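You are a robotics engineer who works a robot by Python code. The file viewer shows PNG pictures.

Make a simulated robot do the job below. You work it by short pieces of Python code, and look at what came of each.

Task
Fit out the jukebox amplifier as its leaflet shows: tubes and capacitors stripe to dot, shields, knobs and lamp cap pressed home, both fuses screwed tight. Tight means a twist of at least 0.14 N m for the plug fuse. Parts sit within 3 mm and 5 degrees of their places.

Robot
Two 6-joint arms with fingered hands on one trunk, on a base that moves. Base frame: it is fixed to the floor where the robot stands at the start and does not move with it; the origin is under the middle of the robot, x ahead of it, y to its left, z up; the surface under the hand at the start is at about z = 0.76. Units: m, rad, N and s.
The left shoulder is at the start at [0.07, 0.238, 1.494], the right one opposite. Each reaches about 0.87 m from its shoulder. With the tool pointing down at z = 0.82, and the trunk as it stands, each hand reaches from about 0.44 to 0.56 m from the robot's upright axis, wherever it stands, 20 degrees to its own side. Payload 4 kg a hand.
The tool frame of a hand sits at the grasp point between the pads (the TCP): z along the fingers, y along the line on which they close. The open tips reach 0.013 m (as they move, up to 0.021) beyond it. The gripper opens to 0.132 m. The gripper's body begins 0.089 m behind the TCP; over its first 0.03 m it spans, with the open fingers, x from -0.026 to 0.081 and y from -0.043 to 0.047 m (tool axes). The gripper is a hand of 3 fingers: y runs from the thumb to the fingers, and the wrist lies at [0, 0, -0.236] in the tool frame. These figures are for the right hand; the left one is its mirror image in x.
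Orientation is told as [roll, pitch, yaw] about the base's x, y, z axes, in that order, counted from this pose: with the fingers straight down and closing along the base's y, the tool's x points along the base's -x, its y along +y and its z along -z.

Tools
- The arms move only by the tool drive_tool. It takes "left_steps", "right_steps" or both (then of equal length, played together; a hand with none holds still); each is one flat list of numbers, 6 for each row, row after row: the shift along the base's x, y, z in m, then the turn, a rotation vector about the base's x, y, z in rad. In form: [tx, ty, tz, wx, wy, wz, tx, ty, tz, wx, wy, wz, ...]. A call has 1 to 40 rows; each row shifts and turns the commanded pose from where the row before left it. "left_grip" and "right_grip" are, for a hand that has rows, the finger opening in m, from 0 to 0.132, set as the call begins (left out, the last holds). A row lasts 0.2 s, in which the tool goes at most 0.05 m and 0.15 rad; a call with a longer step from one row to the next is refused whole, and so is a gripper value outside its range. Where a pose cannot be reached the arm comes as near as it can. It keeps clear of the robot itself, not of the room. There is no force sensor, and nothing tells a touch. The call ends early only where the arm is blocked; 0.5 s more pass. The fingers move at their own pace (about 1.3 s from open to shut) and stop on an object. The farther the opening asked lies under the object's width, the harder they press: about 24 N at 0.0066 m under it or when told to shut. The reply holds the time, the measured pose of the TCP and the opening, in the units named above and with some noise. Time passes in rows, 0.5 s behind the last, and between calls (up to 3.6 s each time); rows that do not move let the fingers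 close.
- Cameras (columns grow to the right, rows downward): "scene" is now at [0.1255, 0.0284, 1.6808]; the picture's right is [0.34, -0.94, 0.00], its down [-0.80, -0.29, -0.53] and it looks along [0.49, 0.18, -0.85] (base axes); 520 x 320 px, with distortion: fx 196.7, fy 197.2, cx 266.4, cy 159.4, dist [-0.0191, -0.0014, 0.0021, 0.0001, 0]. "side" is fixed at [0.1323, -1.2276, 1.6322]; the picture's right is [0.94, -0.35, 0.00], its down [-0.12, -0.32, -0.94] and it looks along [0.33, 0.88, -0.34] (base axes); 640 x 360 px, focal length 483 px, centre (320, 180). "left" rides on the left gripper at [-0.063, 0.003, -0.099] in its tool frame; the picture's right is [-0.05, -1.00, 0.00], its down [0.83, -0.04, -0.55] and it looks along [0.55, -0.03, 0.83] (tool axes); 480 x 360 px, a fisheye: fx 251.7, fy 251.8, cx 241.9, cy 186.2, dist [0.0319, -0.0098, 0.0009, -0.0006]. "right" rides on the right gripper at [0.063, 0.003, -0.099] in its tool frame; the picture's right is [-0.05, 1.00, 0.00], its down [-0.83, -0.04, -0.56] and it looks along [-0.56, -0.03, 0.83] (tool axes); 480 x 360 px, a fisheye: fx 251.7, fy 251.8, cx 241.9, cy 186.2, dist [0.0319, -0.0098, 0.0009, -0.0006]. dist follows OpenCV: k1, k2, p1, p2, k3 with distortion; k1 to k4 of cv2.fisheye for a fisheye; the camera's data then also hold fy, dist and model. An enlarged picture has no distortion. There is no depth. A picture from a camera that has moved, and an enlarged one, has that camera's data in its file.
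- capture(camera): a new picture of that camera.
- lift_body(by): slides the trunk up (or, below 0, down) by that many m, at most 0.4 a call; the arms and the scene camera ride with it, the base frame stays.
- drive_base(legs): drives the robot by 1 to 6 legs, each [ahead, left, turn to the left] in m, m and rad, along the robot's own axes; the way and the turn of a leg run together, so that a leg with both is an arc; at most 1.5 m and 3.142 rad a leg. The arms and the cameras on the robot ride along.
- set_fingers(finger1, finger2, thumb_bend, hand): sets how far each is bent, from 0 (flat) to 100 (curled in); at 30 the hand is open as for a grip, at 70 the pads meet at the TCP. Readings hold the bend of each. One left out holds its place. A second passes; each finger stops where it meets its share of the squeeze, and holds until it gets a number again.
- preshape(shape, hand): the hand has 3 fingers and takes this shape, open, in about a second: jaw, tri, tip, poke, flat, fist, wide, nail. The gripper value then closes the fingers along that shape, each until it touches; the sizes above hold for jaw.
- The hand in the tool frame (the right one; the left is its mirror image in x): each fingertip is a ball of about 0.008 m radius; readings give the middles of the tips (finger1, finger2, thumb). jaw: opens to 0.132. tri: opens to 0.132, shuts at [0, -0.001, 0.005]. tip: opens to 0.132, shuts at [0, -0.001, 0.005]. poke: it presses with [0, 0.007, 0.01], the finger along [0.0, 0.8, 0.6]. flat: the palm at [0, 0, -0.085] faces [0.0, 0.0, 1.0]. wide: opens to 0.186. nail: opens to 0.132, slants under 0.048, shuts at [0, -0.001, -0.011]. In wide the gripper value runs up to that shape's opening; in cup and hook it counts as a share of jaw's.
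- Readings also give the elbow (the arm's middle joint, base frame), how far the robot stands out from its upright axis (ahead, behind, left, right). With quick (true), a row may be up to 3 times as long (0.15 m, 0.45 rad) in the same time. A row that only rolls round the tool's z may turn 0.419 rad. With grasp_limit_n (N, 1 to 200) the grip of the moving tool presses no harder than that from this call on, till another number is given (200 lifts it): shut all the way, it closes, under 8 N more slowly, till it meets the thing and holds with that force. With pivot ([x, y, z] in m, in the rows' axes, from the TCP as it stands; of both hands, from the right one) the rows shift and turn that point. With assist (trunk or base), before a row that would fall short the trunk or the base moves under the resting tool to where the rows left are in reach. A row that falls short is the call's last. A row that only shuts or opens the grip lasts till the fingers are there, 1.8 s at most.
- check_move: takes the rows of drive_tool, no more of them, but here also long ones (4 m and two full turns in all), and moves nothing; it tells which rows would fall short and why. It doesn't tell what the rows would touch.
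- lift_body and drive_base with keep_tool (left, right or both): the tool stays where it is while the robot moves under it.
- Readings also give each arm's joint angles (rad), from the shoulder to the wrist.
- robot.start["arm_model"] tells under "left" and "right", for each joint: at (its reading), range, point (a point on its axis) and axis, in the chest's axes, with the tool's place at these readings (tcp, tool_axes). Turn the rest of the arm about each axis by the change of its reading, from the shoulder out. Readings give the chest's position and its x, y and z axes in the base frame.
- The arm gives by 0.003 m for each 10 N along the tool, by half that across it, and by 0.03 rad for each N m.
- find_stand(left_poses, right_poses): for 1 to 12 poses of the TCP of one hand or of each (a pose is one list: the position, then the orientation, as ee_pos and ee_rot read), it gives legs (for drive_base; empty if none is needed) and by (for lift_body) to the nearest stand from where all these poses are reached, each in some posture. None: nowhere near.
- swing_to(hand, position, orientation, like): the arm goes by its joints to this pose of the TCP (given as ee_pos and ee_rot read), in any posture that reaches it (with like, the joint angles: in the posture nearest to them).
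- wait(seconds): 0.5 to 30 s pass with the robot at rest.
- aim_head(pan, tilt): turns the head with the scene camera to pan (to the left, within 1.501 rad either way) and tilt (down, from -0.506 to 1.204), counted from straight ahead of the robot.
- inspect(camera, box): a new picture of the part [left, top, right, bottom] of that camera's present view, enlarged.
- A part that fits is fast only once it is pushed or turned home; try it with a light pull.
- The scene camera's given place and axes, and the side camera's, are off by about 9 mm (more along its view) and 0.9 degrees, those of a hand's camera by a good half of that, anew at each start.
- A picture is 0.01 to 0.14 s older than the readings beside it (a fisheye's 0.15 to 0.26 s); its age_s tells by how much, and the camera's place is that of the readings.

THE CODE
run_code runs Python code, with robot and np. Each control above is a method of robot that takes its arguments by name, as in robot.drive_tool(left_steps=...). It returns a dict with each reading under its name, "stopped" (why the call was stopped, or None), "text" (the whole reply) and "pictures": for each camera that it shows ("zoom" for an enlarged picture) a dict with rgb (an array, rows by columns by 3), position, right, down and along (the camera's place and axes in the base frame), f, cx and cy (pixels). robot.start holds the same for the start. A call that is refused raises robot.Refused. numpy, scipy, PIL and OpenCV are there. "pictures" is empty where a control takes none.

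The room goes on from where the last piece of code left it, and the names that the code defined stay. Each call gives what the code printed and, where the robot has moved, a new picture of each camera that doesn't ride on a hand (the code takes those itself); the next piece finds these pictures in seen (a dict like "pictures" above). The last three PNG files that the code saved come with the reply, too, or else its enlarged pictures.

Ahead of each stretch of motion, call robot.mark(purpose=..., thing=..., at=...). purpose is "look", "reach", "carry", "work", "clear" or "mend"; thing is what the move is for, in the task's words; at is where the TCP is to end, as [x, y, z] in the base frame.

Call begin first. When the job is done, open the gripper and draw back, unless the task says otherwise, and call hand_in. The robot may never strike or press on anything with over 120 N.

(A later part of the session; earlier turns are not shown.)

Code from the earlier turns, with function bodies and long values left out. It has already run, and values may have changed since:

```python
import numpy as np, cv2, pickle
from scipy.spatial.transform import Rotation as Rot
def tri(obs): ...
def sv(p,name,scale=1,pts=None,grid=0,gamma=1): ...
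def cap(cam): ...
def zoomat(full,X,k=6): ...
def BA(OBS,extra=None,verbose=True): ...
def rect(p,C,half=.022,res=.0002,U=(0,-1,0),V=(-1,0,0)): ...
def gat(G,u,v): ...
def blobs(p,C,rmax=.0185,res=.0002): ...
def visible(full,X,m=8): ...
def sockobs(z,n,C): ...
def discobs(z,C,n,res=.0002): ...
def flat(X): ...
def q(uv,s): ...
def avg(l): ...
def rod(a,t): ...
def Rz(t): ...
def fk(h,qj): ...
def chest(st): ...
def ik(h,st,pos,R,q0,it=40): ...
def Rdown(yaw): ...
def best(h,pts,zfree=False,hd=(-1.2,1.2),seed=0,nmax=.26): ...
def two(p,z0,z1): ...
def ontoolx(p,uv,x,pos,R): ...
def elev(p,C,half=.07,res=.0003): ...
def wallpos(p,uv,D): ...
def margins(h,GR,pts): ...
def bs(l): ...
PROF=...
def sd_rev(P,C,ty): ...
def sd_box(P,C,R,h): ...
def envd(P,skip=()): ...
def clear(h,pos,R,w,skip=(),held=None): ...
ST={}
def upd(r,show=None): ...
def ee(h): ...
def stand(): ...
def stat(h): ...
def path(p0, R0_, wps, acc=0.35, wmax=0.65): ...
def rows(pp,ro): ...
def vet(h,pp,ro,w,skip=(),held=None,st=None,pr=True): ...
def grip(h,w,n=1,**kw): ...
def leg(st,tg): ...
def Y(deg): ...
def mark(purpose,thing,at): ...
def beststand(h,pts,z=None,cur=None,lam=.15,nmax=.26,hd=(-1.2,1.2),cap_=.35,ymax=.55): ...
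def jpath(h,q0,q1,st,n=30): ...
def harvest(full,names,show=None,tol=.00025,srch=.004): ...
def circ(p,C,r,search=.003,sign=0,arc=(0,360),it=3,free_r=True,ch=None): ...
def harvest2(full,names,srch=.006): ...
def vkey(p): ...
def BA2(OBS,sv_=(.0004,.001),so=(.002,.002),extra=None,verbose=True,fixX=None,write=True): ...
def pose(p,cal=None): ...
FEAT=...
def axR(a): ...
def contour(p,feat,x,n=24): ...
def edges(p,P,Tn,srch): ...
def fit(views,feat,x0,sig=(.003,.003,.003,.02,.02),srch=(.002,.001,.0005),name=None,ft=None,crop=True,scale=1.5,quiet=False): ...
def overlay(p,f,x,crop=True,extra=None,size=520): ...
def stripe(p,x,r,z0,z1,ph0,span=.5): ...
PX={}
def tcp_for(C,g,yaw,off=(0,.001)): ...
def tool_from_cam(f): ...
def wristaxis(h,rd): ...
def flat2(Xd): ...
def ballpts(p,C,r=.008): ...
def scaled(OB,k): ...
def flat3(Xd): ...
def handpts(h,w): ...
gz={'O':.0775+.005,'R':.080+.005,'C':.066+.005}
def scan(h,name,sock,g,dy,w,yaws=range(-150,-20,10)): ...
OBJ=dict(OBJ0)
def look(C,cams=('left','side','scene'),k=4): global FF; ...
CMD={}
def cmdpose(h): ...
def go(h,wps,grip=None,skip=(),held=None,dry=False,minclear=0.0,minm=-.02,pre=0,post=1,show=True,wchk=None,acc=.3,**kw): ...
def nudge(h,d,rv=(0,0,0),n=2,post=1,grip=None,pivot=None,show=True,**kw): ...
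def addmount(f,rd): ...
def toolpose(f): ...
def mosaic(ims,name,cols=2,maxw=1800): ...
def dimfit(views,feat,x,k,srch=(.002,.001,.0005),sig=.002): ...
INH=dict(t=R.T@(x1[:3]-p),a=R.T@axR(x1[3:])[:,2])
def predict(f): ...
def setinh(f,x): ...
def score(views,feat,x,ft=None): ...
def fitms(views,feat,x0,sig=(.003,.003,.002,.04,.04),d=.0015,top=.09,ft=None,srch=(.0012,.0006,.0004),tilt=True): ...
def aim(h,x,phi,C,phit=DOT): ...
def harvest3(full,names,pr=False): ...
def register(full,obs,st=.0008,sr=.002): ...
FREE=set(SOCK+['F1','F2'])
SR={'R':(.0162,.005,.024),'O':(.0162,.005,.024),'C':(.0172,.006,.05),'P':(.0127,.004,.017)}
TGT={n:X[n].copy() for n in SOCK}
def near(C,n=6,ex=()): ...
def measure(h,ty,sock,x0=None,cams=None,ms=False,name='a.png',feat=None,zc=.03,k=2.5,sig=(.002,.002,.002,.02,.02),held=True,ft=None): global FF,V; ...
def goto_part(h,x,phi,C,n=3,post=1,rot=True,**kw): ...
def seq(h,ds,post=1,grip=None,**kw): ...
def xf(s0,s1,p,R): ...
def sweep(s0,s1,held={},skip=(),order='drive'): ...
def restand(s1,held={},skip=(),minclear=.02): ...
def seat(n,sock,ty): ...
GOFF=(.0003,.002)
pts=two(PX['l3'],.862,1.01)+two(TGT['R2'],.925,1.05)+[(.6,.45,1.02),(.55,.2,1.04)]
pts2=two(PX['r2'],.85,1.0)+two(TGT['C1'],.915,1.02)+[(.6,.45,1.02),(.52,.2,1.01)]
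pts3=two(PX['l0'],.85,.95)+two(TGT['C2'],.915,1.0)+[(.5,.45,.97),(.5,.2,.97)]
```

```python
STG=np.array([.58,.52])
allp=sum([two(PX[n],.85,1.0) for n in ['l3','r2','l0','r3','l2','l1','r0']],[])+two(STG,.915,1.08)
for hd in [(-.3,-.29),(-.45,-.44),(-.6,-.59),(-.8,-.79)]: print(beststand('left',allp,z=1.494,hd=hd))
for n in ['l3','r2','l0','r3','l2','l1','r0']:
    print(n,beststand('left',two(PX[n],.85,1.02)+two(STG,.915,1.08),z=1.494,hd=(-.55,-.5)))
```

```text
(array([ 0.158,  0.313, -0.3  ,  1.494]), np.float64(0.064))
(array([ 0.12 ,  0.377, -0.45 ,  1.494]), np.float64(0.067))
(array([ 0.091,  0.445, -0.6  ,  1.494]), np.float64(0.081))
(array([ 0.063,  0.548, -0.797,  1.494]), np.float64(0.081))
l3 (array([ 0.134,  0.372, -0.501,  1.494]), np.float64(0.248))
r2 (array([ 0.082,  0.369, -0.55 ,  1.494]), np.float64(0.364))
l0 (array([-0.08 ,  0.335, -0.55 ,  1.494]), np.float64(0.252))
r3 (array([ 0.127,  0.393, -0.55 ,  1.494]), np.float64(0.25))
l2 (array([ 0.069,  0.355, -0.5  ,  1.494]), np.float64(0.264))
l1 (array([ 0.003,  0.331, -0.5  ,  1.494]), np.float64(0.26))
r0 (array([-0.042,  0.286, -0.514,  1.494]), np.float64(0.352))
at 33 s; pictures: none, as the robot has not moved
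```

```python
Sp=np.array([.134,.372,-.5,1.494]);GY=-114
def tcp_for(C,g,yaw,off=None):
    off=GOFF if off is None else off;return np.array(C[:3])+[0,0,g]-Y(yaw)@[off[0],off[1],0]
pg=tcp_for(PX['l3'],gz['R'],GY)
pt,Rt=xf(Sp,stand(),np.r_[pg[:2],1.0],Y(GY));print(pt)
p0=CMD['left'][0]
mark('clear','first rectifier tube',p0+[0,0,.06])
r=go('left',[(np.r_[p0[:2],1.0],None,.12,.025),((.57,.36,1.02),None,.2,.08),(pt,Rt,.2)],grip=.048,pre=3,post=0,skip=('iR1',))
mark('reach','second rectifier tube',pg)
restand(Sp)
r=go('left',[(pg+[0,0,.045],Y(GY),.1)],post=2)
def sight(h,n,x0=None,k=4,ms=True,name='a.png',d=.002,cams=None):
    ty=OBJ[n][0];f=cap(h);x0=OBJ[n][1] if x0 is None else x0;z=zoomat(f,x0[:3]+[0,0,PROF[ty][0][-1]/2],k)
    x,ims=fitms([z],FEAT[ty],x0[:3],sig=(.004,.004,2e-4,1e-3,1e-3),tilt=False,d=d,srch=(.0015,.001,.0006,.0004));p,R=toolpose(f)
    t=R.T@(x[:3]-p);print('part in tool',(t*1000).round(2),'tool',p,'cmd',CMD[h][0],[stripe(z,x,*SR[ty],np.radians(199 if ty!='P' else -58))] if ty in SR else '')
    mosaic(ims+[sv(f,None,1.4)],name,2);return x,p,R,f
x,p,R,f=sight('left','l3')
```

```text
[0.6132 0.6039 1.0005]
rows 18 margins [0.98 0.28 0.3  1.8  0.22 2.93] clear 15.2 mm tr1 row 0
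t 39.1 left [0.6132 0.6029 1.0005] [  -0.06    0.06 -118.43] w 0.0472 q [-0.2   1.06  0.    1.42  1.09 -1.3  -0.06] stand [-0.0153  0.3126 -0.578   1.4938]
   tips [[-0.011, 0.032, 0.0052], [0.0119, 0.0318, 0.0061], [0.0001, -0.0335, 0.0042]] [55.0, 55.0, 55.0]
   err mm [ 0. -1.  0.] rot deg [0.08 0.02 0.04]
  sweep left 52 mm wall
  sweep right 256 mm sK2
stand [ 0.1398  0.3729 -0.506   1.4944] wanted [ 0.134  0.372 -0.5    1.494]
t 41.1 left [0.7395 0.7079 0.9988] [  -0.17    0.   -114.08] w 0.0472 q [-0.2   1.06  0.    1.42  1.09 -1.3  -0.06] stand [ 0.1398  0.3729 -0.506   1.4944]
   tips [[-0.011, 0.032, 0.0052], [0.0119, 0.0318, 0.0061], [0.0001, -0.0335, 0.0042]] [55.0, 55.0, 55.0]
t 41.1 right [ 0.2873 -0.1914  1.0898] [ -0.06   0.   -28.88] w 0.132 q [-0.05  0.88  0.    1.93  0.9  -1.75 -1.29] stand [ 0.1398  0.3729 -0.506   1.4944]
   tips [[0.0114, 0.0746, 0.0054], [-0.0122, 0.0745, 0.005], [0.0001, -0.0752, 0.0045]] [30.0, 30.0, 30.0]
rows 7 margins [0.95 0.3  0.68 1.78 0.71 2.75] clear 22.5 mm l3 row 7
t 43.2 left [0.7367 0.7119 0.9099] [  -0.23   -0.06 -113.56] w 0.0472 q [-0.02  0.8   0.    1.1   0.87 -1.23 -0.26] stand [ 0.1396  0.3729 -0.506   1.4947]
   tips [[-0.011, 0.032, 0.0052], [0.0119, 0.0318, 0.0061], [0.0001, -0.0335, 0.0042]] [55.0, 55.0, 55.0]
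   err mm [-1.1  0.5  0.4] rot deg [0.04 0.23 0.44]
fit [0.7414 0.7103 0.7797] tilt deg [-0.06 -0.02] sd [0.07 0.07 0.19] [0.04 0.04] [('left', 111, 0.73)]
part in tool [  0.46   4.1  131.42] tool [0.738  0.7114 0.9112] cmd [0.7378 0.7114 0.9095] [(193.5, 4.6, 37)]
at 43 s; pictures: scene, side, a.png
```

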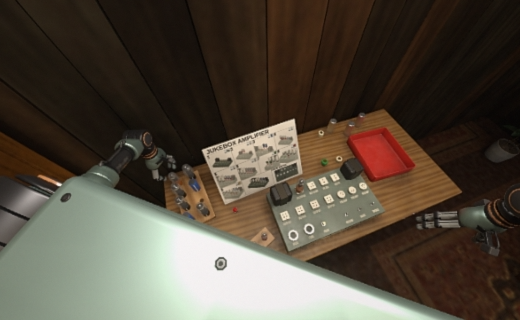

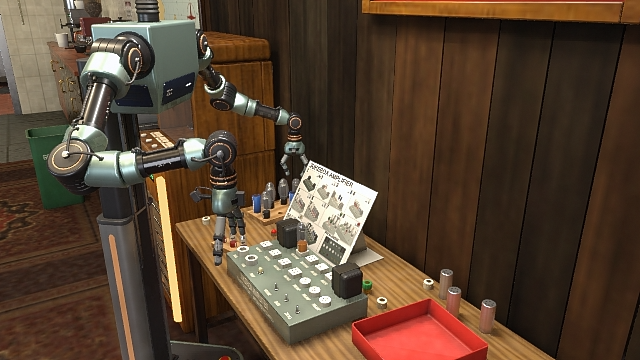

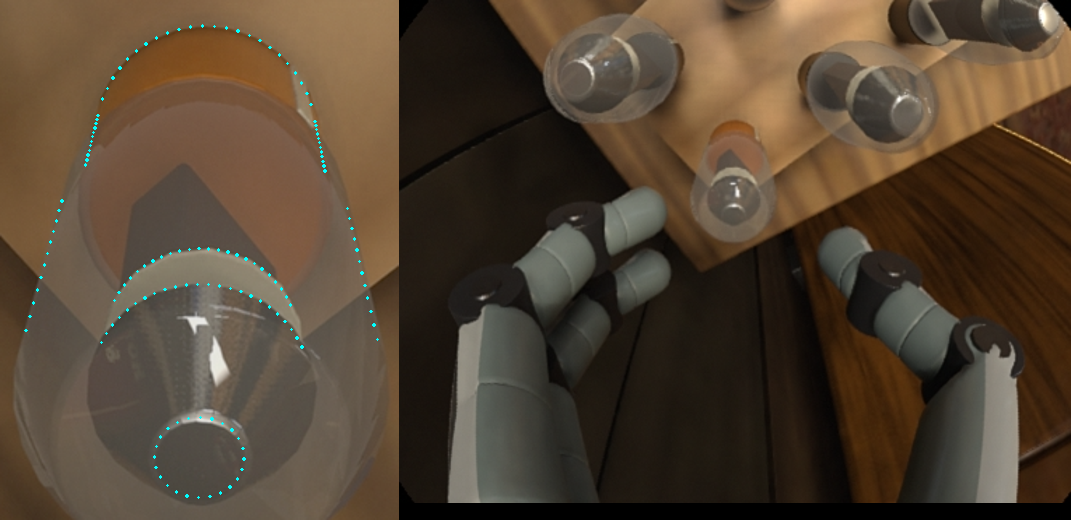

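```python
def descend(h,n,x,p,g,yaw,off=None,speed=.045,**kw):
    tg=CMD[h][0]+tcp_for(x,g,yaw,off)-p;z0=CMD[h][0][2]
    return go(h,[(np.r_[tg[:2],z0-.3*(z0-tg[2])],Y(yaw),speed,.005),(tg,None,speed)],skip=(n,),post=2,**kw)
descend('left','l3',x,p,gz['R'],GY)
x,p,R,f=sight('left','l3',x,k=2.5,d=.001);print('at contact height',(R.T@(x[:3]+[0,0,.08]-p)*1000).round(2))
```

```text
rows 6 margins [1.12 0.56 0.38 2.   0.78 2.62] clear 12.0 mm r3 row 6
t 45.5 left [0.7415 0.7122 0.8617] [  -0.23   -0.06 -113.56] w 0.0472 q [ 0.13  0.69  0.    0.83  0.77 -1.13 -0.4 ] stand [ 0.1396  0.3729 -0.506   1.4947]
   tips [[-0.011, 0.032, 0.0052], [0.0119, 0.0318, 0.0061], [0.0001, -0.0335, 0.0042]] [55.0, 55.0, 55.0]
   err mm [ 2.3  1.4 -1.4] rot deg [0.04 0.23 0.44]
fit [0.742  0.711  0.7803] tilt deg [-0.02 -0.  ] sd [0.06 0.08 0.15] [0.05 0.04] [('left', 133, 0.83)]
part in tool [-0.43  1.18 81.31] tool [0.7417 0.7118 0.8616] cmd [0.7392 0.7108 0.8631] [(193.4, 4.9, 34)]
at contact height [-0.57  0.67  1.31]
at 46 s; pictures: scene, side, a.png
```

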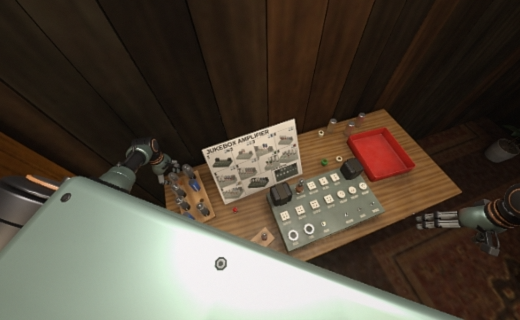

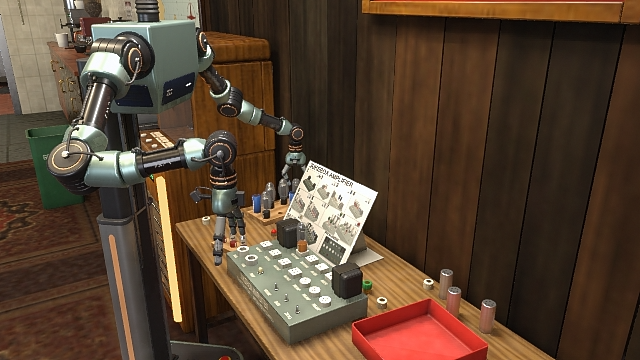

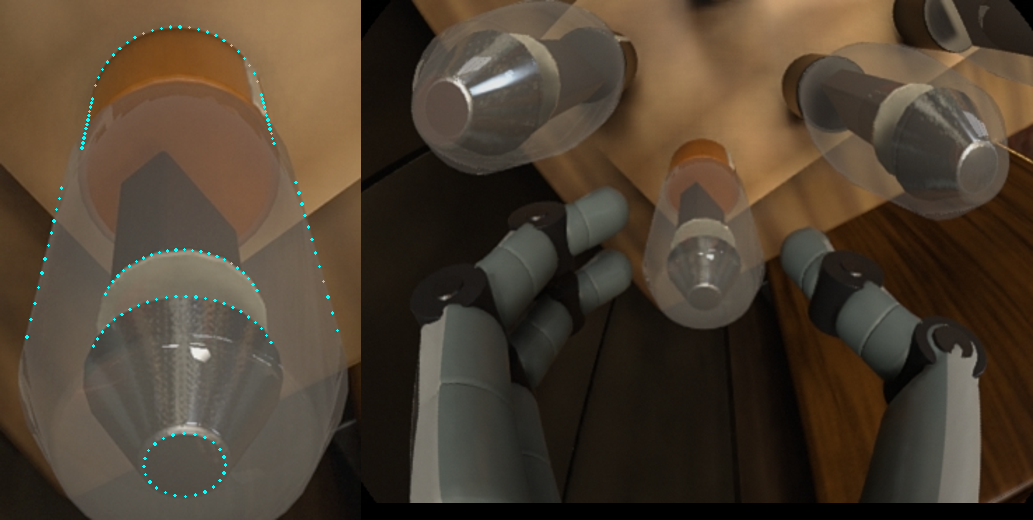

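```python
HPq=np.array([.44,.40,0])
def placestand(C,hd=-.5,hp=None): return np.r_[(np.array(C)-Rz(hd)@(HPq if hp is None else hp))[:2],hd,1.494]
def inhand(h,ty,g,name='a.png',phi0=199,k=2.5,y0=.0005):
    f=cap(h);INH.update(t=np.array([0,y0,g]),a=np.array([0,0.01,-1.]));xp=predict(f);z=zoomat(f,xp[:3]+[0,0,PROF[ty][0][-1]*.4],k)
    x,ims=fitms([z],FEAT[ty],xp,sig=(.003,.003,.002,.04,.04),srch=(.0015,.001,.0006,.0004));x,ims=fitms([z],FEAT[ty],x,d=.0008,sig=(.003,.003,.002,.04,.04));setinh(f,x)
    phi=None
    if ty in SR: s=stripe(z,x,*SR[ty],np.radians(phi0));print('stripe',s);phi=s[0]
    mosaic(ims+[sv(f,None,1.4)],name,2);return x,phi
grip('left',0.0)
mark('carry','second rectifier tube',TGT['R2']+[0,0,.081])
p0=CMD['left'][0];zc=1.03
r=go('left',[(p0+[0,0,.02],None,.04),(np.r_[p0[:2],1.012],None,.14,.012),((.63,.61,1.02),None,.18,.05),(np.r_[STG,zc],Y(GY-3),.18)],skip=('l3','rack','table'),held=('R',.081),post=0)
Sq=placestand(TGT['R2']);restand(Sq,held={'left':('R',.081)},skip=('l3',),minclear=.015)
x,phi=inhand('left','R',.080,phi0=196)
```

```text
t 47.0 left [0.7414 0.712  0.8613] [  -0.23   -0.06 -113.56] w 0.0276 q [ 0.12  0.69  0.    0.83  0.77 -1.13 -0.4 ] stand [ 0.1396  0.3729 -0.506   1.4946]
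   tips [[-0.0122, 0.0202, 0.0055], [0.0126, 0.0205, 0.0049], [-0.0003, -0.0224, 0.003]] [63.0, 63.0, 61.0]
rows 17 margins [0.65 0.14 0.34 1.71 0.3  2.52] clear 13.8 mm r3 row 0
t 50.9 left [0.5786 0.5203 1.0308] [   0.11    0.   -116.6 ] w 0.0276 q [-0.36  0.71  0.    2.18  0.66 -1.68  0.42] stand [ 0.1396  0.3729 -0.506   1.4942]
   tips [[-0.0122, 0.0202, 0.0055], [0.0126, 0.0205, 0.0049], [-0.0003, -0.0224, 0.003]] [63.0, 63.0, 61.0]
   err mm [-1.4  0.3  0.8] rot deg [-0.05 -0.1   0.4 ]
  sweep left 33 mm tr1
  sweep right 256 mm sK2
stand [ 0.0173 -0.0626 -0.505   1.4935] wanted [ 0.0126 -0.0612 -0.5     1.494 ]
t 54.1 left [0.4563 0.0909 1.0317] [   0.11    0.   -116.48] w 0.0276 q [-0.36  0.71  0.    2.17  0.66 -1.68  0.42] stand [ 0.0173 -0.0626 -0.505   1.4935]
   tips [[-0.0122, 0.0202, 0.0055], [0.0126, 0.0205, 0.0049], [-0.0003, -0.0224, 0.003]] [63.0, 63.0, 61.0]
t 54.1 right [ 0.1641 -0.6224  1.0897] [  0.17  -0.06 -28.82] w 0.132 q [-0.05  0.88  0.    1.93  0.9  -1.75 -1.29] stand [ 0.0173 -0.0626 -0.505   1.4935]
   tips [[0.0114, 0.0746, 0.0054], [-0.0122, 0.0745, 0.005], [0.0001, -0.0752, 0.0045]] [30.0, 30.0, 30.0]
fit [0.4558 0.0906 0.9528] tilt deg [0.92 0.65] sd [0.08 0.1  0.25] [0.09 0.07] [('left', 120, 0.88)]
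fit [0.4558 0.0906 0.9528] tilt deg [0.93 0.66] sd [0.08 0.1  0.25] [0.09 0.07] [('left', 119, 0.87)]
in hand [-1.19 -0.56 78.93] [-0.52  1.05]
stripe (187.5, 4.6, 28)
at 54 s; pictures: scene, side, a.png
```

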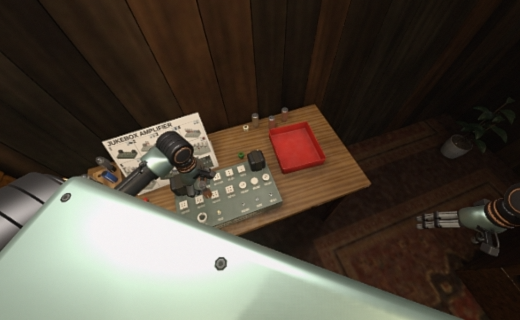

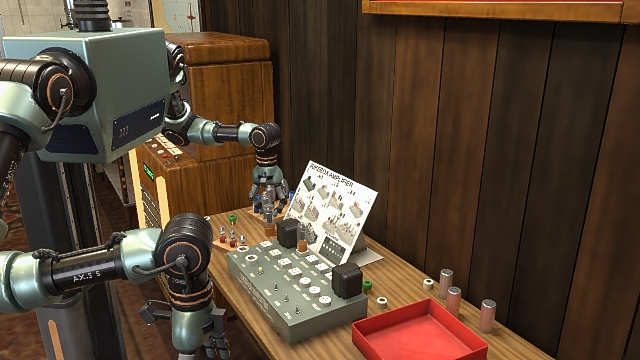

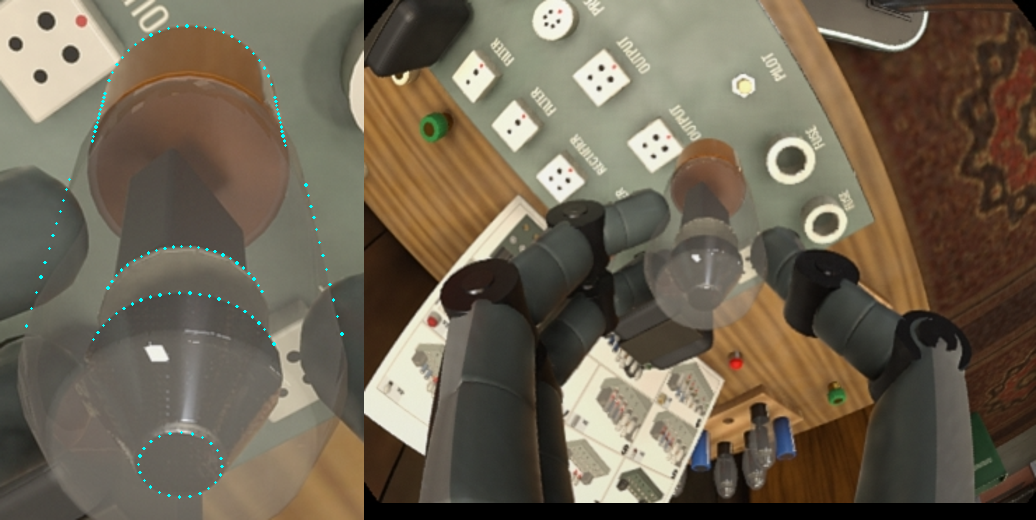

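```python
def roomfit(h,ty,x,phi0,name='b.png',feat=None):
    F={c:cap(c) for c in ['side','scene']};V=[zoomat(F[c],x[:3]+[0,0,.03]) for c in F]
    x2,ims=fitms(V,feat or FEAT[ty],x,sig=(.003,.003,.003,.01,.01),tilt=False);st=[stripe(v,x2,*SR[ty],np.radians(phi0)) for v in V] if ty in SR else [];print('room',x2,st);mosaic(ims,name,2);return x2,st
x2,st=roomfit('left','R',x,192)
```

```text
fit [0.4564 0.0909 0.9504] tilt deg [0.69 0.85] sd [0.14 0.14 0.09] [0.11 0.11] [('side', 134, 0.69), ('scene', 133, 0.53)]
room [0.4564 0.0909 0.9504 0.0121 0.0148] [(192.4, 4.3, 74), (192.6, 3.1, 58)]
at 54 s; pictures: b.png
```

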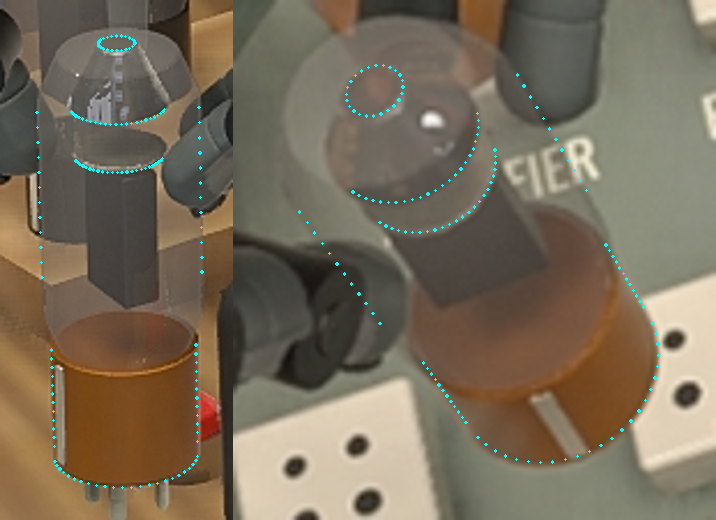

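```python
def tohover(h,x,phi,sock,ty,g,hz=.019,skip=(),rise=.03,speed=.15,minclear=0.):
    ph,Rh=aim(h,x,phi,TGT[sock]+[0,0,hz]);p0=CMD[h][0];mid=np.r_[ph[:2],min(p0[2],ph[2]+rise+.02)]
    return go(h,[(mid,Rh,speed,.03),(ph,None,.05)],skip=skip+('s'+sock,),held=(ty,g),post=2,minclear=minclear)
tohover('left',x2,192.5,'R2','R',.081,skip=('l3',))
INH['t'][2]+=.002
x,phi=measure('left','R','R2',ms=True)
```

```text
rows 12 margins [0.78 0.65 0.34 2.21 0.31 2.59] clear 22.2 mm chassis row 12
t 57.0 left [0.5887 0.0803 0.9457] [   1.09   -0.23 -118.09] w 0.0281 q [ 0.04  0.46  0.    1.52  0.46 -1.55 -0.01] stand [ 0.0173 -0.0627 -0.505   1.4944]
   tips [[-0.0122, 0.0202, 0.0055], [0.0123, 0.0198, 0.0054], [-0.0003, -0.0224, 0.003]] [63.0, 63.0, 61.0]
   err mm [-0.8 -0.   0.6] rot deg [-0.   -0.02  0.68]
 reg scene 12 [ 0.21 -0.03 -0.    0.01 -0.24 -0.22] rms 0.32
 reg left 11 [-0.09  0.85  0.24 -0.13  0.46  0.11] rms 0.23
fit [0.5894 0.0794 0.8657] tilt deg [ 0.13 -0.31] sd [0.08 0.08 0.09] [0.06 0.06] [('left', 124, 0.7), ('side', 131, 0.75), ('scene', 125, 0.77)]
in hand [-0.53 -0.64 80.05] [-0.48  0.89]
OFF mm [-1.06  0.47 19.32] tilt [ 0.13 -0.31] stripe 189.73333333333335 [(188.3, 4.3, 36), (189.9, 4.1, 62), (191.0, 3.3, 75)]
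at 57 s; pictures: scene, side, a.png
```

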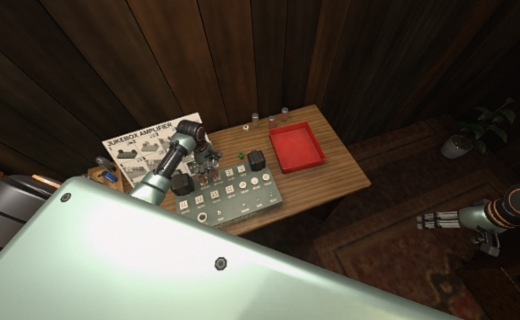

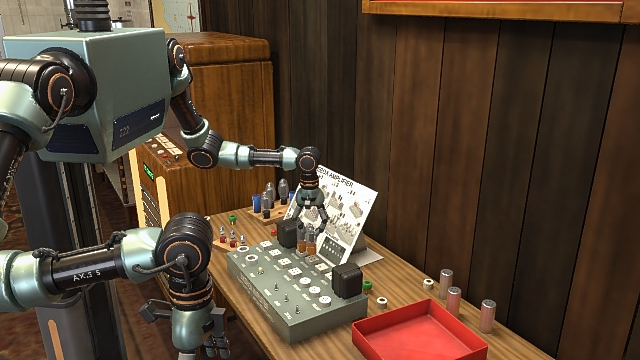

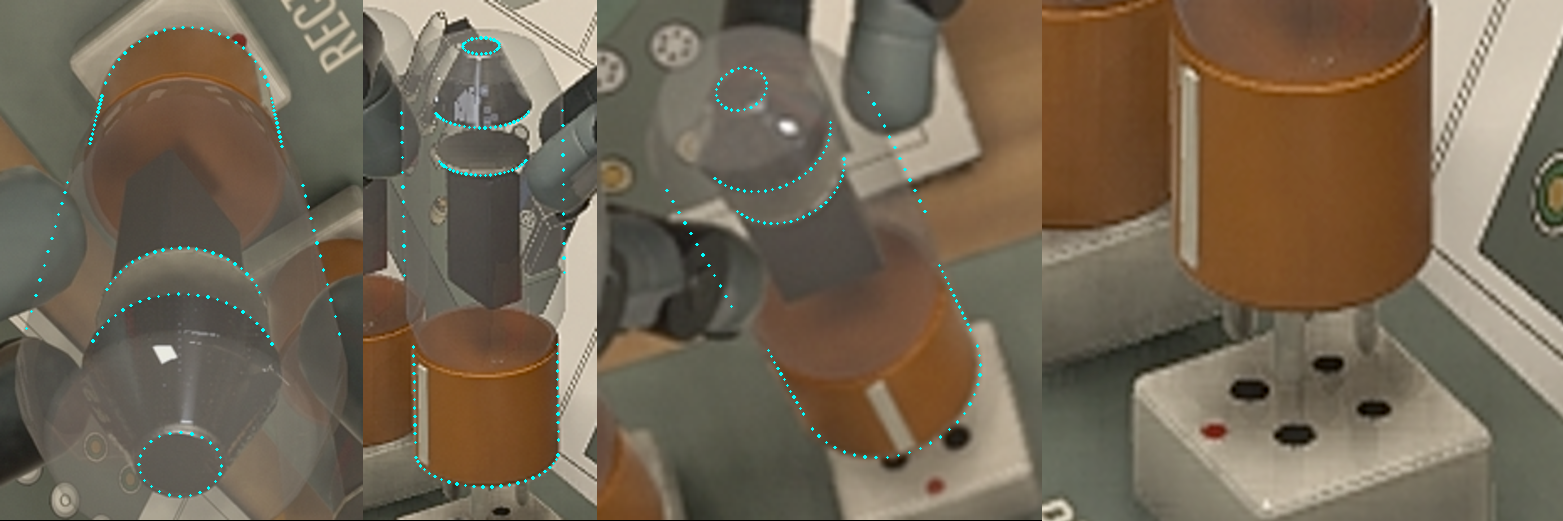

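```python
goto_part('left',x,phi,TGT['R2']+[0,0,.0148],rot=False)
x,phi=measure('left','R','R2',x0=np.r_[TGT['R2']+[0,0,.015]],ms=True)
```

```text
t 58.0 left [0.5923 0.0794 0.9406] [   1.09   -0.23 -118.03] w 0.0281 q [ 0.06  0.45  0.    1.5   0.46 -1.54 -0.02] stand [ 0.0173 -0.0627 -0.505   1.4944]
   tips [[-0.0122, 0.0202, 0.0055], [0.0123, 0.0198, 0.0054], [-0.0003, -0.0224, 0.003]] [63.0, 63.0, 61.0]
   moved mm [ 3.6 -0.9 -5.1] asked [ 1.1 -0.5 -4.5] err [ 1.8 -0.5 -0. ] rot [-0.   -0.02  0.74]
 reg scene 12 [ 0.21 -0.05  0.02 -0.04 -0.28 -0.14] rms 0.35
 reg left 9 [-0.5   0.69 -0.69 -1.13  0.5   0.02] rms 0.20
fit [0.5918 0.0792 0.8607] tilt deg [ 0.08 -0.3 ] sd [0.1  0.08 0.09] [0.06 0.07] [('left', 98, 0.76), ('side', 130, 0.69), ('scene', 122, 0.8)]
in hand [-0.29 -0.08 80.46] [-0.37  0.84]
OFF mm [ 1.37  0.31 14.27] tilt [ 0.08 -0.3 ] stripe 191.75 [(181.4, 5.7, 50), (190.7, 3.4, 57), (192.8, 3.2, 72)]
at 58 s; pictures: scene, side, a.png
```

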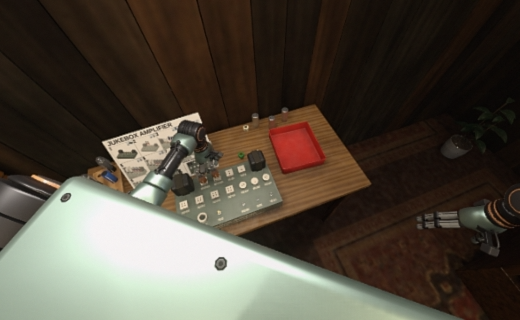

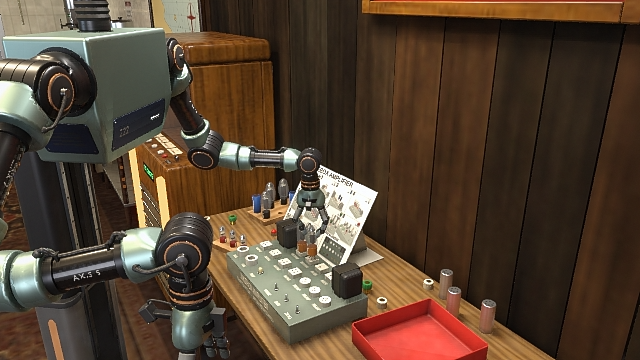

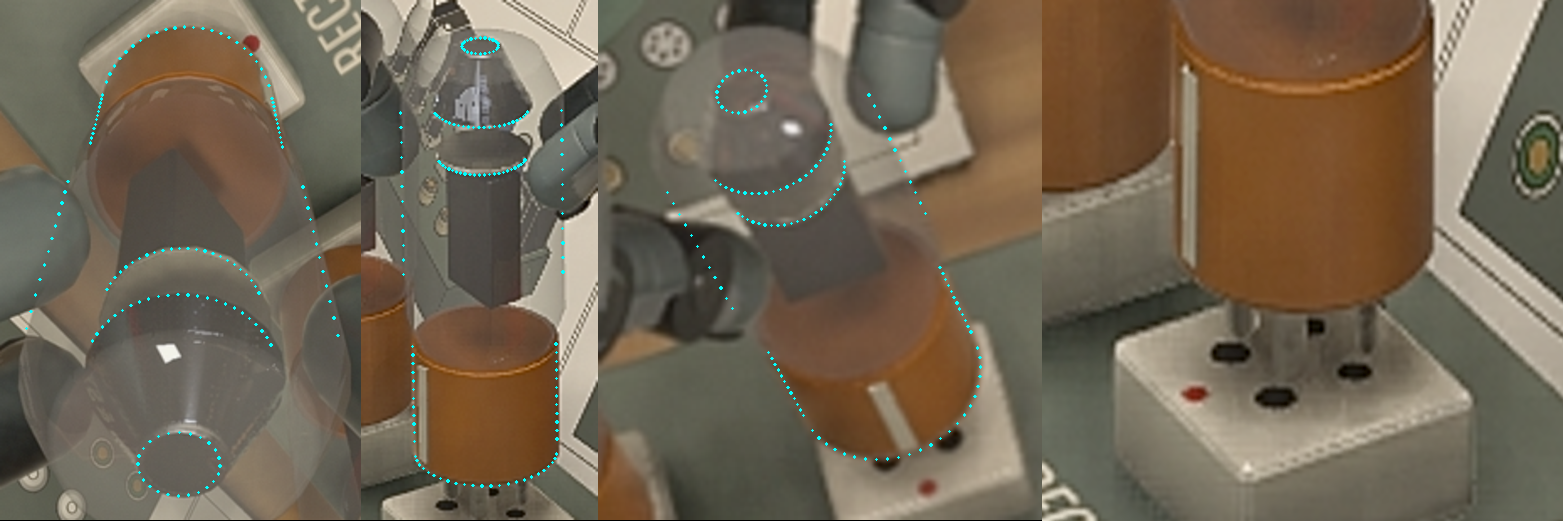

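```python
seq('left',[((-.0012,-.0003,-.001),2),((0,0,-.004),3)])
x,phi=measure('left','R','R2',x0=np.r_[TGT['R2']+[0,0,.010]],ms=True)
```

```text
t 59.5 left [0.5884 0.0778 0.9362] [   1.09   -0.11 -118.09] w 0.0278 q [ 0.06  0.44  0.    1.49  0.45 -1.53 -0.03] stand [ 0.0172 -0.0626 -0.505   1.4931]
   tips [[-0.0122, 0.0202, 0.0055], [0.0123, 0.0198, 0.0054], [-0.0003, -0.0224, 0.003]] [63.0, 63.0, 61.0]
   moved mm [-3.9 -1.6 -4.4] err [-0.9 -1.8  0.6] rot [ 0.1  -0.08  0.68]
 reg scene 12 [ 0.21 -0.03  0.01 -0.01 -0.25 -0.15] rms 0.31
 reg left 11 [ 0.87  0.84 -0.76  0.39 -0.67  0.31] rms 0.20
fit [0.5904 0.0785 0.8568] tilt deg [ 0.35 -0.17] sd [0.09 0.08 0.09] [0.06 0.07] [('left', 120, 0.71), ('side', 123, 0.83), ('scene', 132, 0.8)]
in hand [-0.37 -0.92 80.17] [-0.53  1.08]
OFF mm [-0.04 -0.4  10.39] tilt [ 0.35 -0.17] stripe 189.85000000000002 [(185.9, 4.7, 33), (188.4, 4.4, 63), (191.3, 3.2, 70)]
at 60 s; pictures: scene, side, a.png
```

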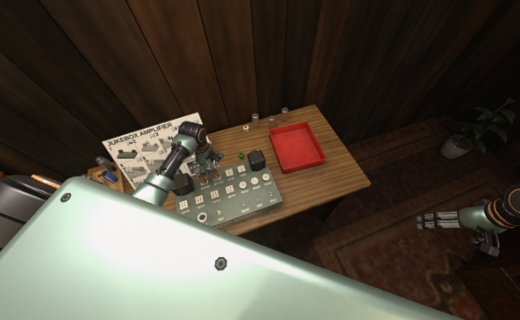

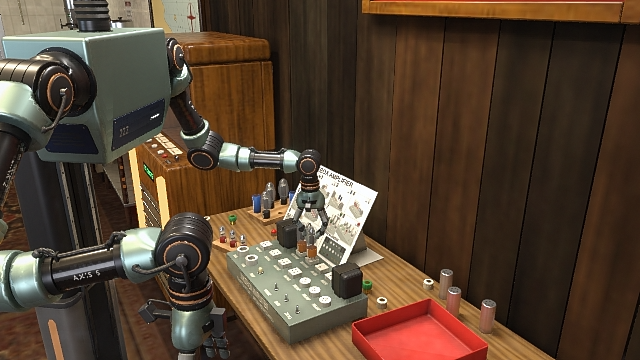

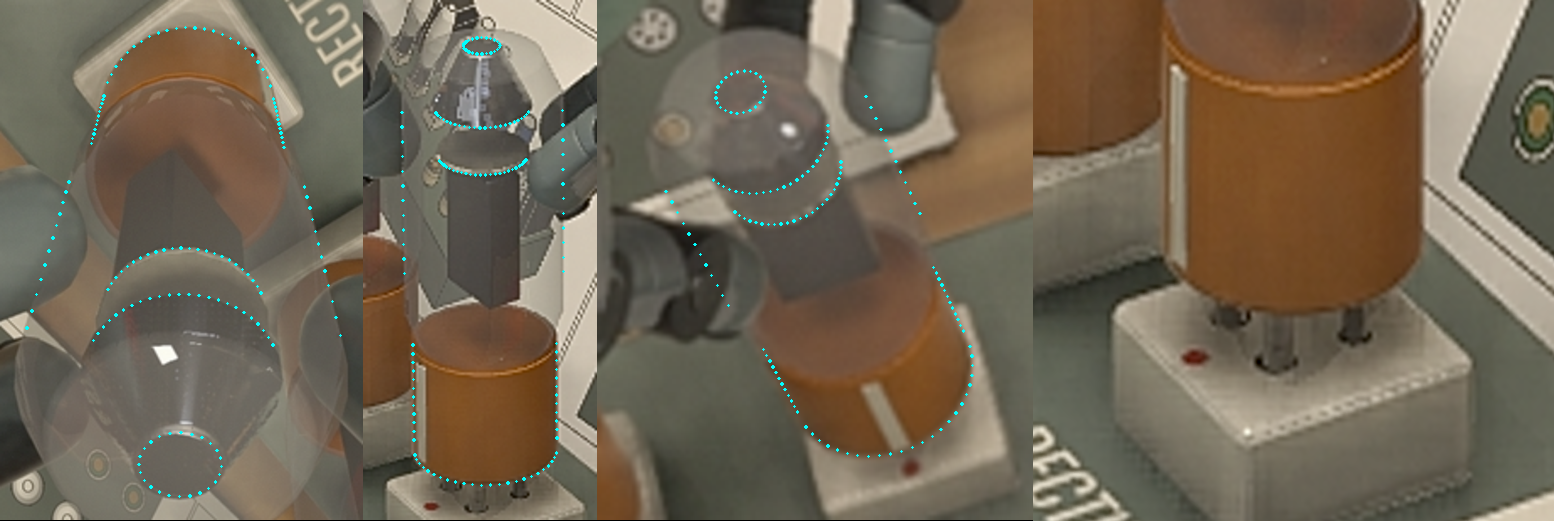

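```python
def press(h,depth,over=.005,pull=.002,lat=(0,0)):
    n=max(2,int(np.ceil((depth+over)/.003)))
    return seq(h,[((lat[0],lat[1],-(depth+over)),n),((0,0,0),2),((0,0,over+pull),2)],post=1)
mark('work','second rectifier tube',CMD['left'][0]-[0,0,.011])
press('left',.0109,lat=(0,.0003))
x,phi=measure('left','R','R2',x0=np.r_[TGT['R2']],ms=True,cams=('side','scene'))
```

```text
t 61.9 left [0.5901 0.0785 0.9261] [   0.92   -0.17 -118.03] w 0.0287 q [ 0.06  0.43  0.    1.46  0.44 -1.5  -0.04] stand [ 0.0173 -0.0627 -0.505   1.4937]
   tips [[-0.0122, 0.0202, 0.0055], [0.0123, 0.0198, 0.0054], [-0.0003, -0.0224, 0.003]] [63.0, 63.0, 61.0]
   moved mm [  1.7   0.7 -10.1] err [ 0.8 -1.4 -0.6] rot [0.13 0.1  0.74]
 reg scene 12 [ 0.22 -0.03  0.    0.02 -0.25 -0.22] rms 0.32
 reg left 9 [ 0.69  0.45 -0.67 -0.19 -0.54  0.65] rms 0.13
fit [0.5905 0.0786 0.8459] tilt deg [ 0.06 -0.15] sd [0.12 0.12 0.1 ] [0.11 0.1 ] [('side', 130, 0.84), ('scene', 126, 0.85)]
in hand [-0.59 -0.61 80.1 ] [-0.38  0.88]
OFF mm [ 0.01 -0.25 -0.57] tilt [ 0.06 -0.15] stripe 189.95 [(188.0, 4.2, 56), (191.9, 3.2, 66)]
at 62 s; pictures: scene, side, a.png
```

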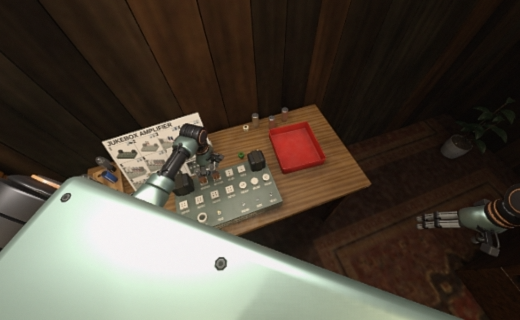

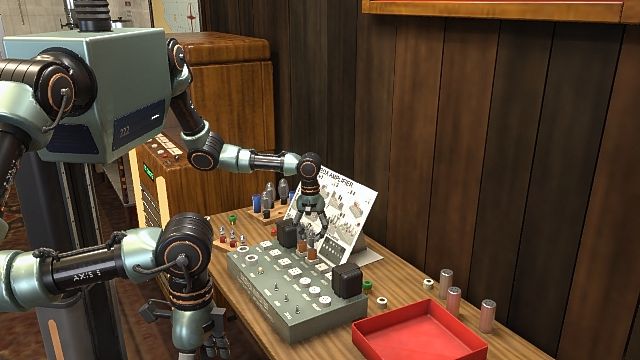

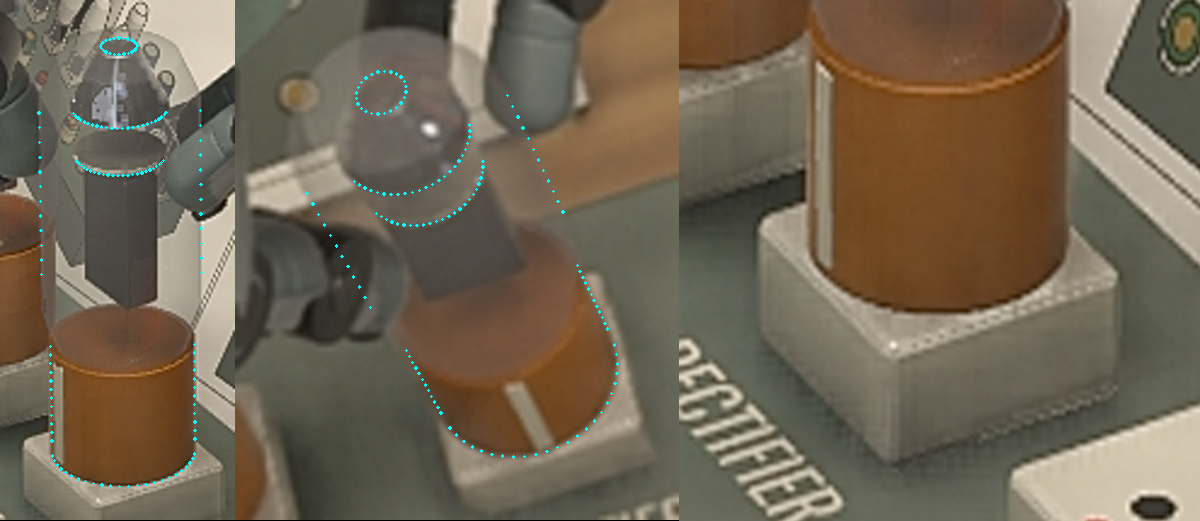

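```python
seat('l3','R2','R')
scan('left','r2','C1',gz['C'],-8,.044,range(-136,-108,3))
scan('left','l0','C1',gz['C'],-8,.044,range(-136,-108,3))
scan('left','r2','C2',gz['C'],-8,.044,range(-136,-108,3))
scan('left','l0','C2',gz['C'],-8,.044,range(-136,-108,3))
```

```text
r2 C1 -136:6l2/2iR2 -133:8l2/4iR2 -130:10l2/6iR2 -127:12l2/8iR2 -124:12r3/10iR2 -121:10r3/13iR2 -118:8r3/15iR2 -115:6r3/17iR2 -112:4r3/19iR2 -109:2r3/21iR2
l0 C1 -136:-2r0/2iR2 -133:-1r0/4iR2 -130:1r0/6iR2 -127:2r0/8iR2 -124:4r0/10iR2 -121:6r0/13iR2 -118:8r0/15iR2 -115:7l1/17iR2 -112:5l1/19iR2 -109:3l1/21iR2
r2 C2 -136:6l2/5tr2 -133:8l2/6tr2 -130:10l2/6tr2 -127:12l2/6tr2 -124:12r3/7tr2 -121:10r3/7tr2 -118:8r3/8tr2 -115:6r3/9tr2 -112:4r3/9tr2 -109:2r3/10tr2
l0 C2 -136:-2r0/5tr2 -133:-1r0/6tr2 -130:1r0/6tr2 -127:2r0/6tr2 -124:4r0/7tr2 -121:6r0/7tr2 -118:8r0/8tr2 -115:7l1/9tr2 -112:5l1/9tr2 -109:3l1/10tr2
at 62 s; pictures: none, as the robot has not moved
```

```python
def leave_and_reach(h,prev,prevsock,n,thing,yaw,g,w,Sp,zc=1.07,wrel=None,via=None,hov=.045,off=None,dry=False,pre=3):
    pg=tcp_for(OBJ[n][1],g,yaw,off);pt,Rt=xf(Sp,stand(),np.r_[pg[:2],zc],Y(yaw));p0=CMD[h][0]
    if via is not None: pt,Rt=xf(Sp,stand(),np.r_[via,zc],Y(yaw))
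    wps=[(np.r_[p0[:2],p0[2]+.055],None,.1),(np.r_[p0[:2],zc],None,.18,.04),(pt,Rt,.18)] if np.linalg.norm(pt[:2]-p0[:2])>.03 else [(np.r_[p0[:2],p0[2]+.055],None,.1),(pt,Rt,.18)]
    if dry: return go(h,wps,grip=w,skip=('i'+prevsock,),dry=True)
    mark('clear',prev,pt);go(h,wps,grip=w if wrel is None else wrel,pre=pre,post=0,skip=('i'+prevsock,))
    mark('reach',thing,pg);restand(Sp,minclear=.015)
    wps=[(pg+[0,0,hov],Y(yaw),.15)] if via is None else [(np.r_[pg[:2],max(zc-.04,pg[2]+hov+.05)],Y(yaw),.18,.05),(pg+[0,0,hov],Y(yaw),.12)]
    go(h,wps,post=2,grip=None if wrel is None else w)
GY=-123
Sp,m=beststand('left',two(PX['r2'],.848,1.07)+two(STG,.97,1.03),z=1.494,hd=(-.51,-.5),cap_=.33,cur=stand());print(Sp,m)
leave_and_reach('left','second rectifier tube','R2','r2','first capacitor',GY,gz['C'],.046,Sp,hov=.04)
x,p,R,f=sight('left','r2')
```

```text
[ 0.084  0.354 -0.5    1.494] 0.33
rows 11 margins [1.1  0.32 0.72 1.83 0.22 2.86] clear 21.0 mm iR1 row 0
t 66.5 left [0.628  0.2017 1.0706] [   0.17    0.29 -122.73] w 0.047 q [-0.04  1.03  0.    1.62  1.02 -1.56 -0.02] stand [ 0.0173 -0.0627 -0.505   1.4941]
   tips [[-0.0117, 0.0313, 0.0046], [0.0123, 0.0305, 0.005], [0.0006, -0.0315, 0.0037]] [56.0, 56.0, 55.0]
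   err mm [-1.6  0.1  0.9] rot deg [ 0.15 -0.3   0.56]
  sweep left 35 mm leaflet
  sweep right 280 mm chassis
stand [ 0.072   0.3494 -0.498   1.4949] wanted [ 0.084  0.354 -0.5    1.494]
t 68.9 left [0.689  0.613  1.0695] [   0.23   -0.06 -122.67] w 0.047 q [-0.04  1.02  0.    1.62  1.02 -1.56 -0.02] stand [ 0.072   0.3494 -0.498   1.4949]
   tips [[-0.0117, 0.0313, 0.0046], [0.0123, 0.0305, 0.005], [0.0006, -0.0315, 0.0037]] [56.0, 56.0, 55.0]
t 68.9 right [ 0.2251 -0.2087  1.0921] [ -0.29  -0.11 -28.82] w 0.132 q [-0.05  0.88  0.    1.93  0.9  -1.74 -1.29] stand [ 0.072   0.3494 -0.498   1.4949]
   tips [[0.0114, 0.0746, 0.0054], [-0.0122, 0.0745, 0.005], [0.0001, -0.0752, 0.0045]] [30.0, 30.0, 30.0]
rows 9 margins [1.15 0.37 0.52 1.88 0.42 2.59] clear 18.7 mm r3 row 9
t 71.3 left [0.6963 0.6191 0.8924] [   0.11    0.29 -122.67] w 0.047 q [ 0.14  0.63  0.    1.04  0.65 -1.28 -0.39] stand [ 0.0724  0.3497 -0.498   1.4944]
   tips [[-0.0117, 0.0313, 0.0046], [0.0123, 0.0305, 0.005], [0.0006, -0.0315, 0.0037]] [56.0, 56.0, 55.0]
   err mm [ 1.4 -2.3  1.9] rot deg [ 0.18 -0.25  0.33]
fit [0.6984 0.6197 0.7796] tilt deg [0.02 0.01] sd [0.08 0.07 0.19] [0.05 0.05] [('left', 46, 0.91)]
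part in tool [  0.89   1.78 113.11] tool [0.6961 0.6198 0.8927] cmd [0.6949 0.6214 0.8905] [(193.3, 4.2, 39)]
at 71 s; pictures: scene, side, a.png
```

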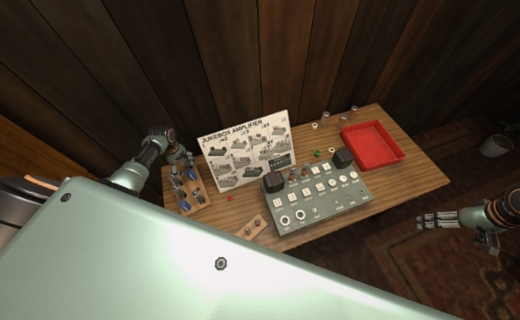

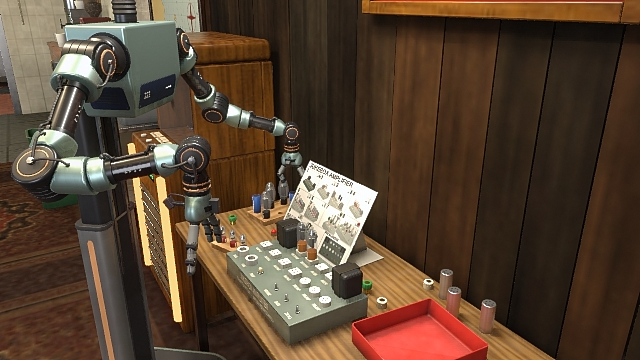

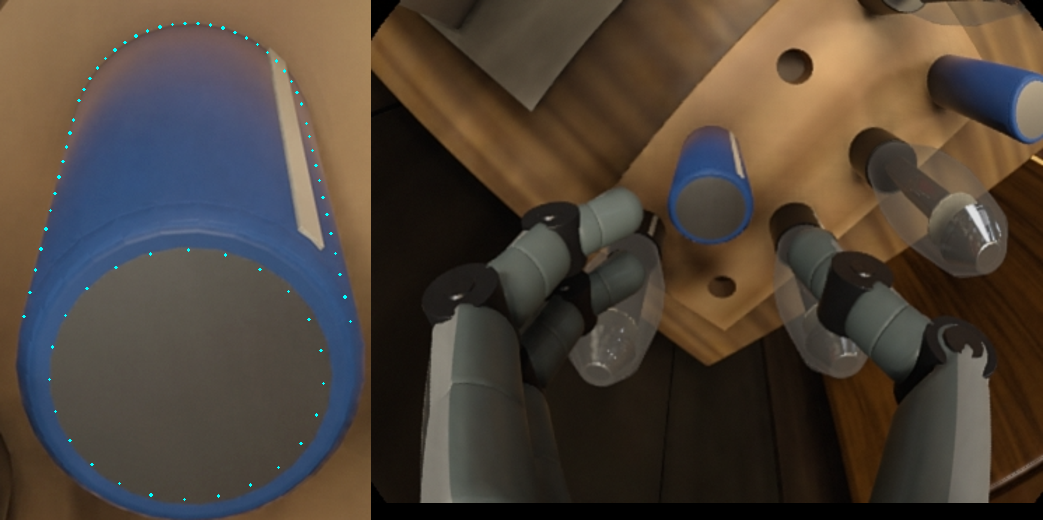

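```python
FEAT['C']=[('c',0.0004,.0171,'low'),('s',.004,.071,.0171,.0171),('c',.0768,.0137,'all')]
z=zoomat(f,x[:3]+[0,0,.04],3);x,ims=fitms([z],FEAT['C'],x,sig=(.003,.003,.0005,.003,.003));
descend('left','r2',x,p+[.001,.0003,-.002],gz['C'],GY)
x,p,R,f=sight('left','r2',x,k=2.2,d=.001);print('at contact height',(R.T@(x[:3]+[0,0,.066]-p)*1000).round(2))
```

```text
fit [0.698  0.6195 0.7811] tilt deg [ 0.25 -0.25] sd [0.09 0.09 0.26] [0.08 0.08] [('left', 69, 0.93)]
rows 6 margins [1.32 0.74 0.28 2.23 0.73 2.5 ] clear 12.1 mm r3 row 6
t 73.0 left [0.6934 0.6219 0.8539] [   0.11    0.29 -122.67] w 0.047 q [ 0.22  0.57  0.    0.83  0.61 -1.17 -0.47] stand [ 0.0724  0.3497 -0.498   1.4944]
   tips [[-0.0117, 0.0313, 0.0046], [0.0123, 0.0305, 0.005], [0.0006, -0.0315, 0.0037]] [56.0, 56.0, 55.0]
   err mm [-0.6  0.3  2. ] rot deg [ 0.18 -0.25  0.33]
fit [0.6964 0.6185 0.781 ] tilt deg [ 0.01 -0.03] sd [0.08 0.11 0.15] [0.05 0.05] [('left', 63, 0.84)]
part in tool [-0.75  3.09 73.29] tool [0.694  0.6207 0.8542] cmd [0.694  0.6216 0.8519] [(198.1, 3.6, 38)]
at contact height [-0.61  3.21  7.29]
at 73 s; pictures: scene, side, a.png
```

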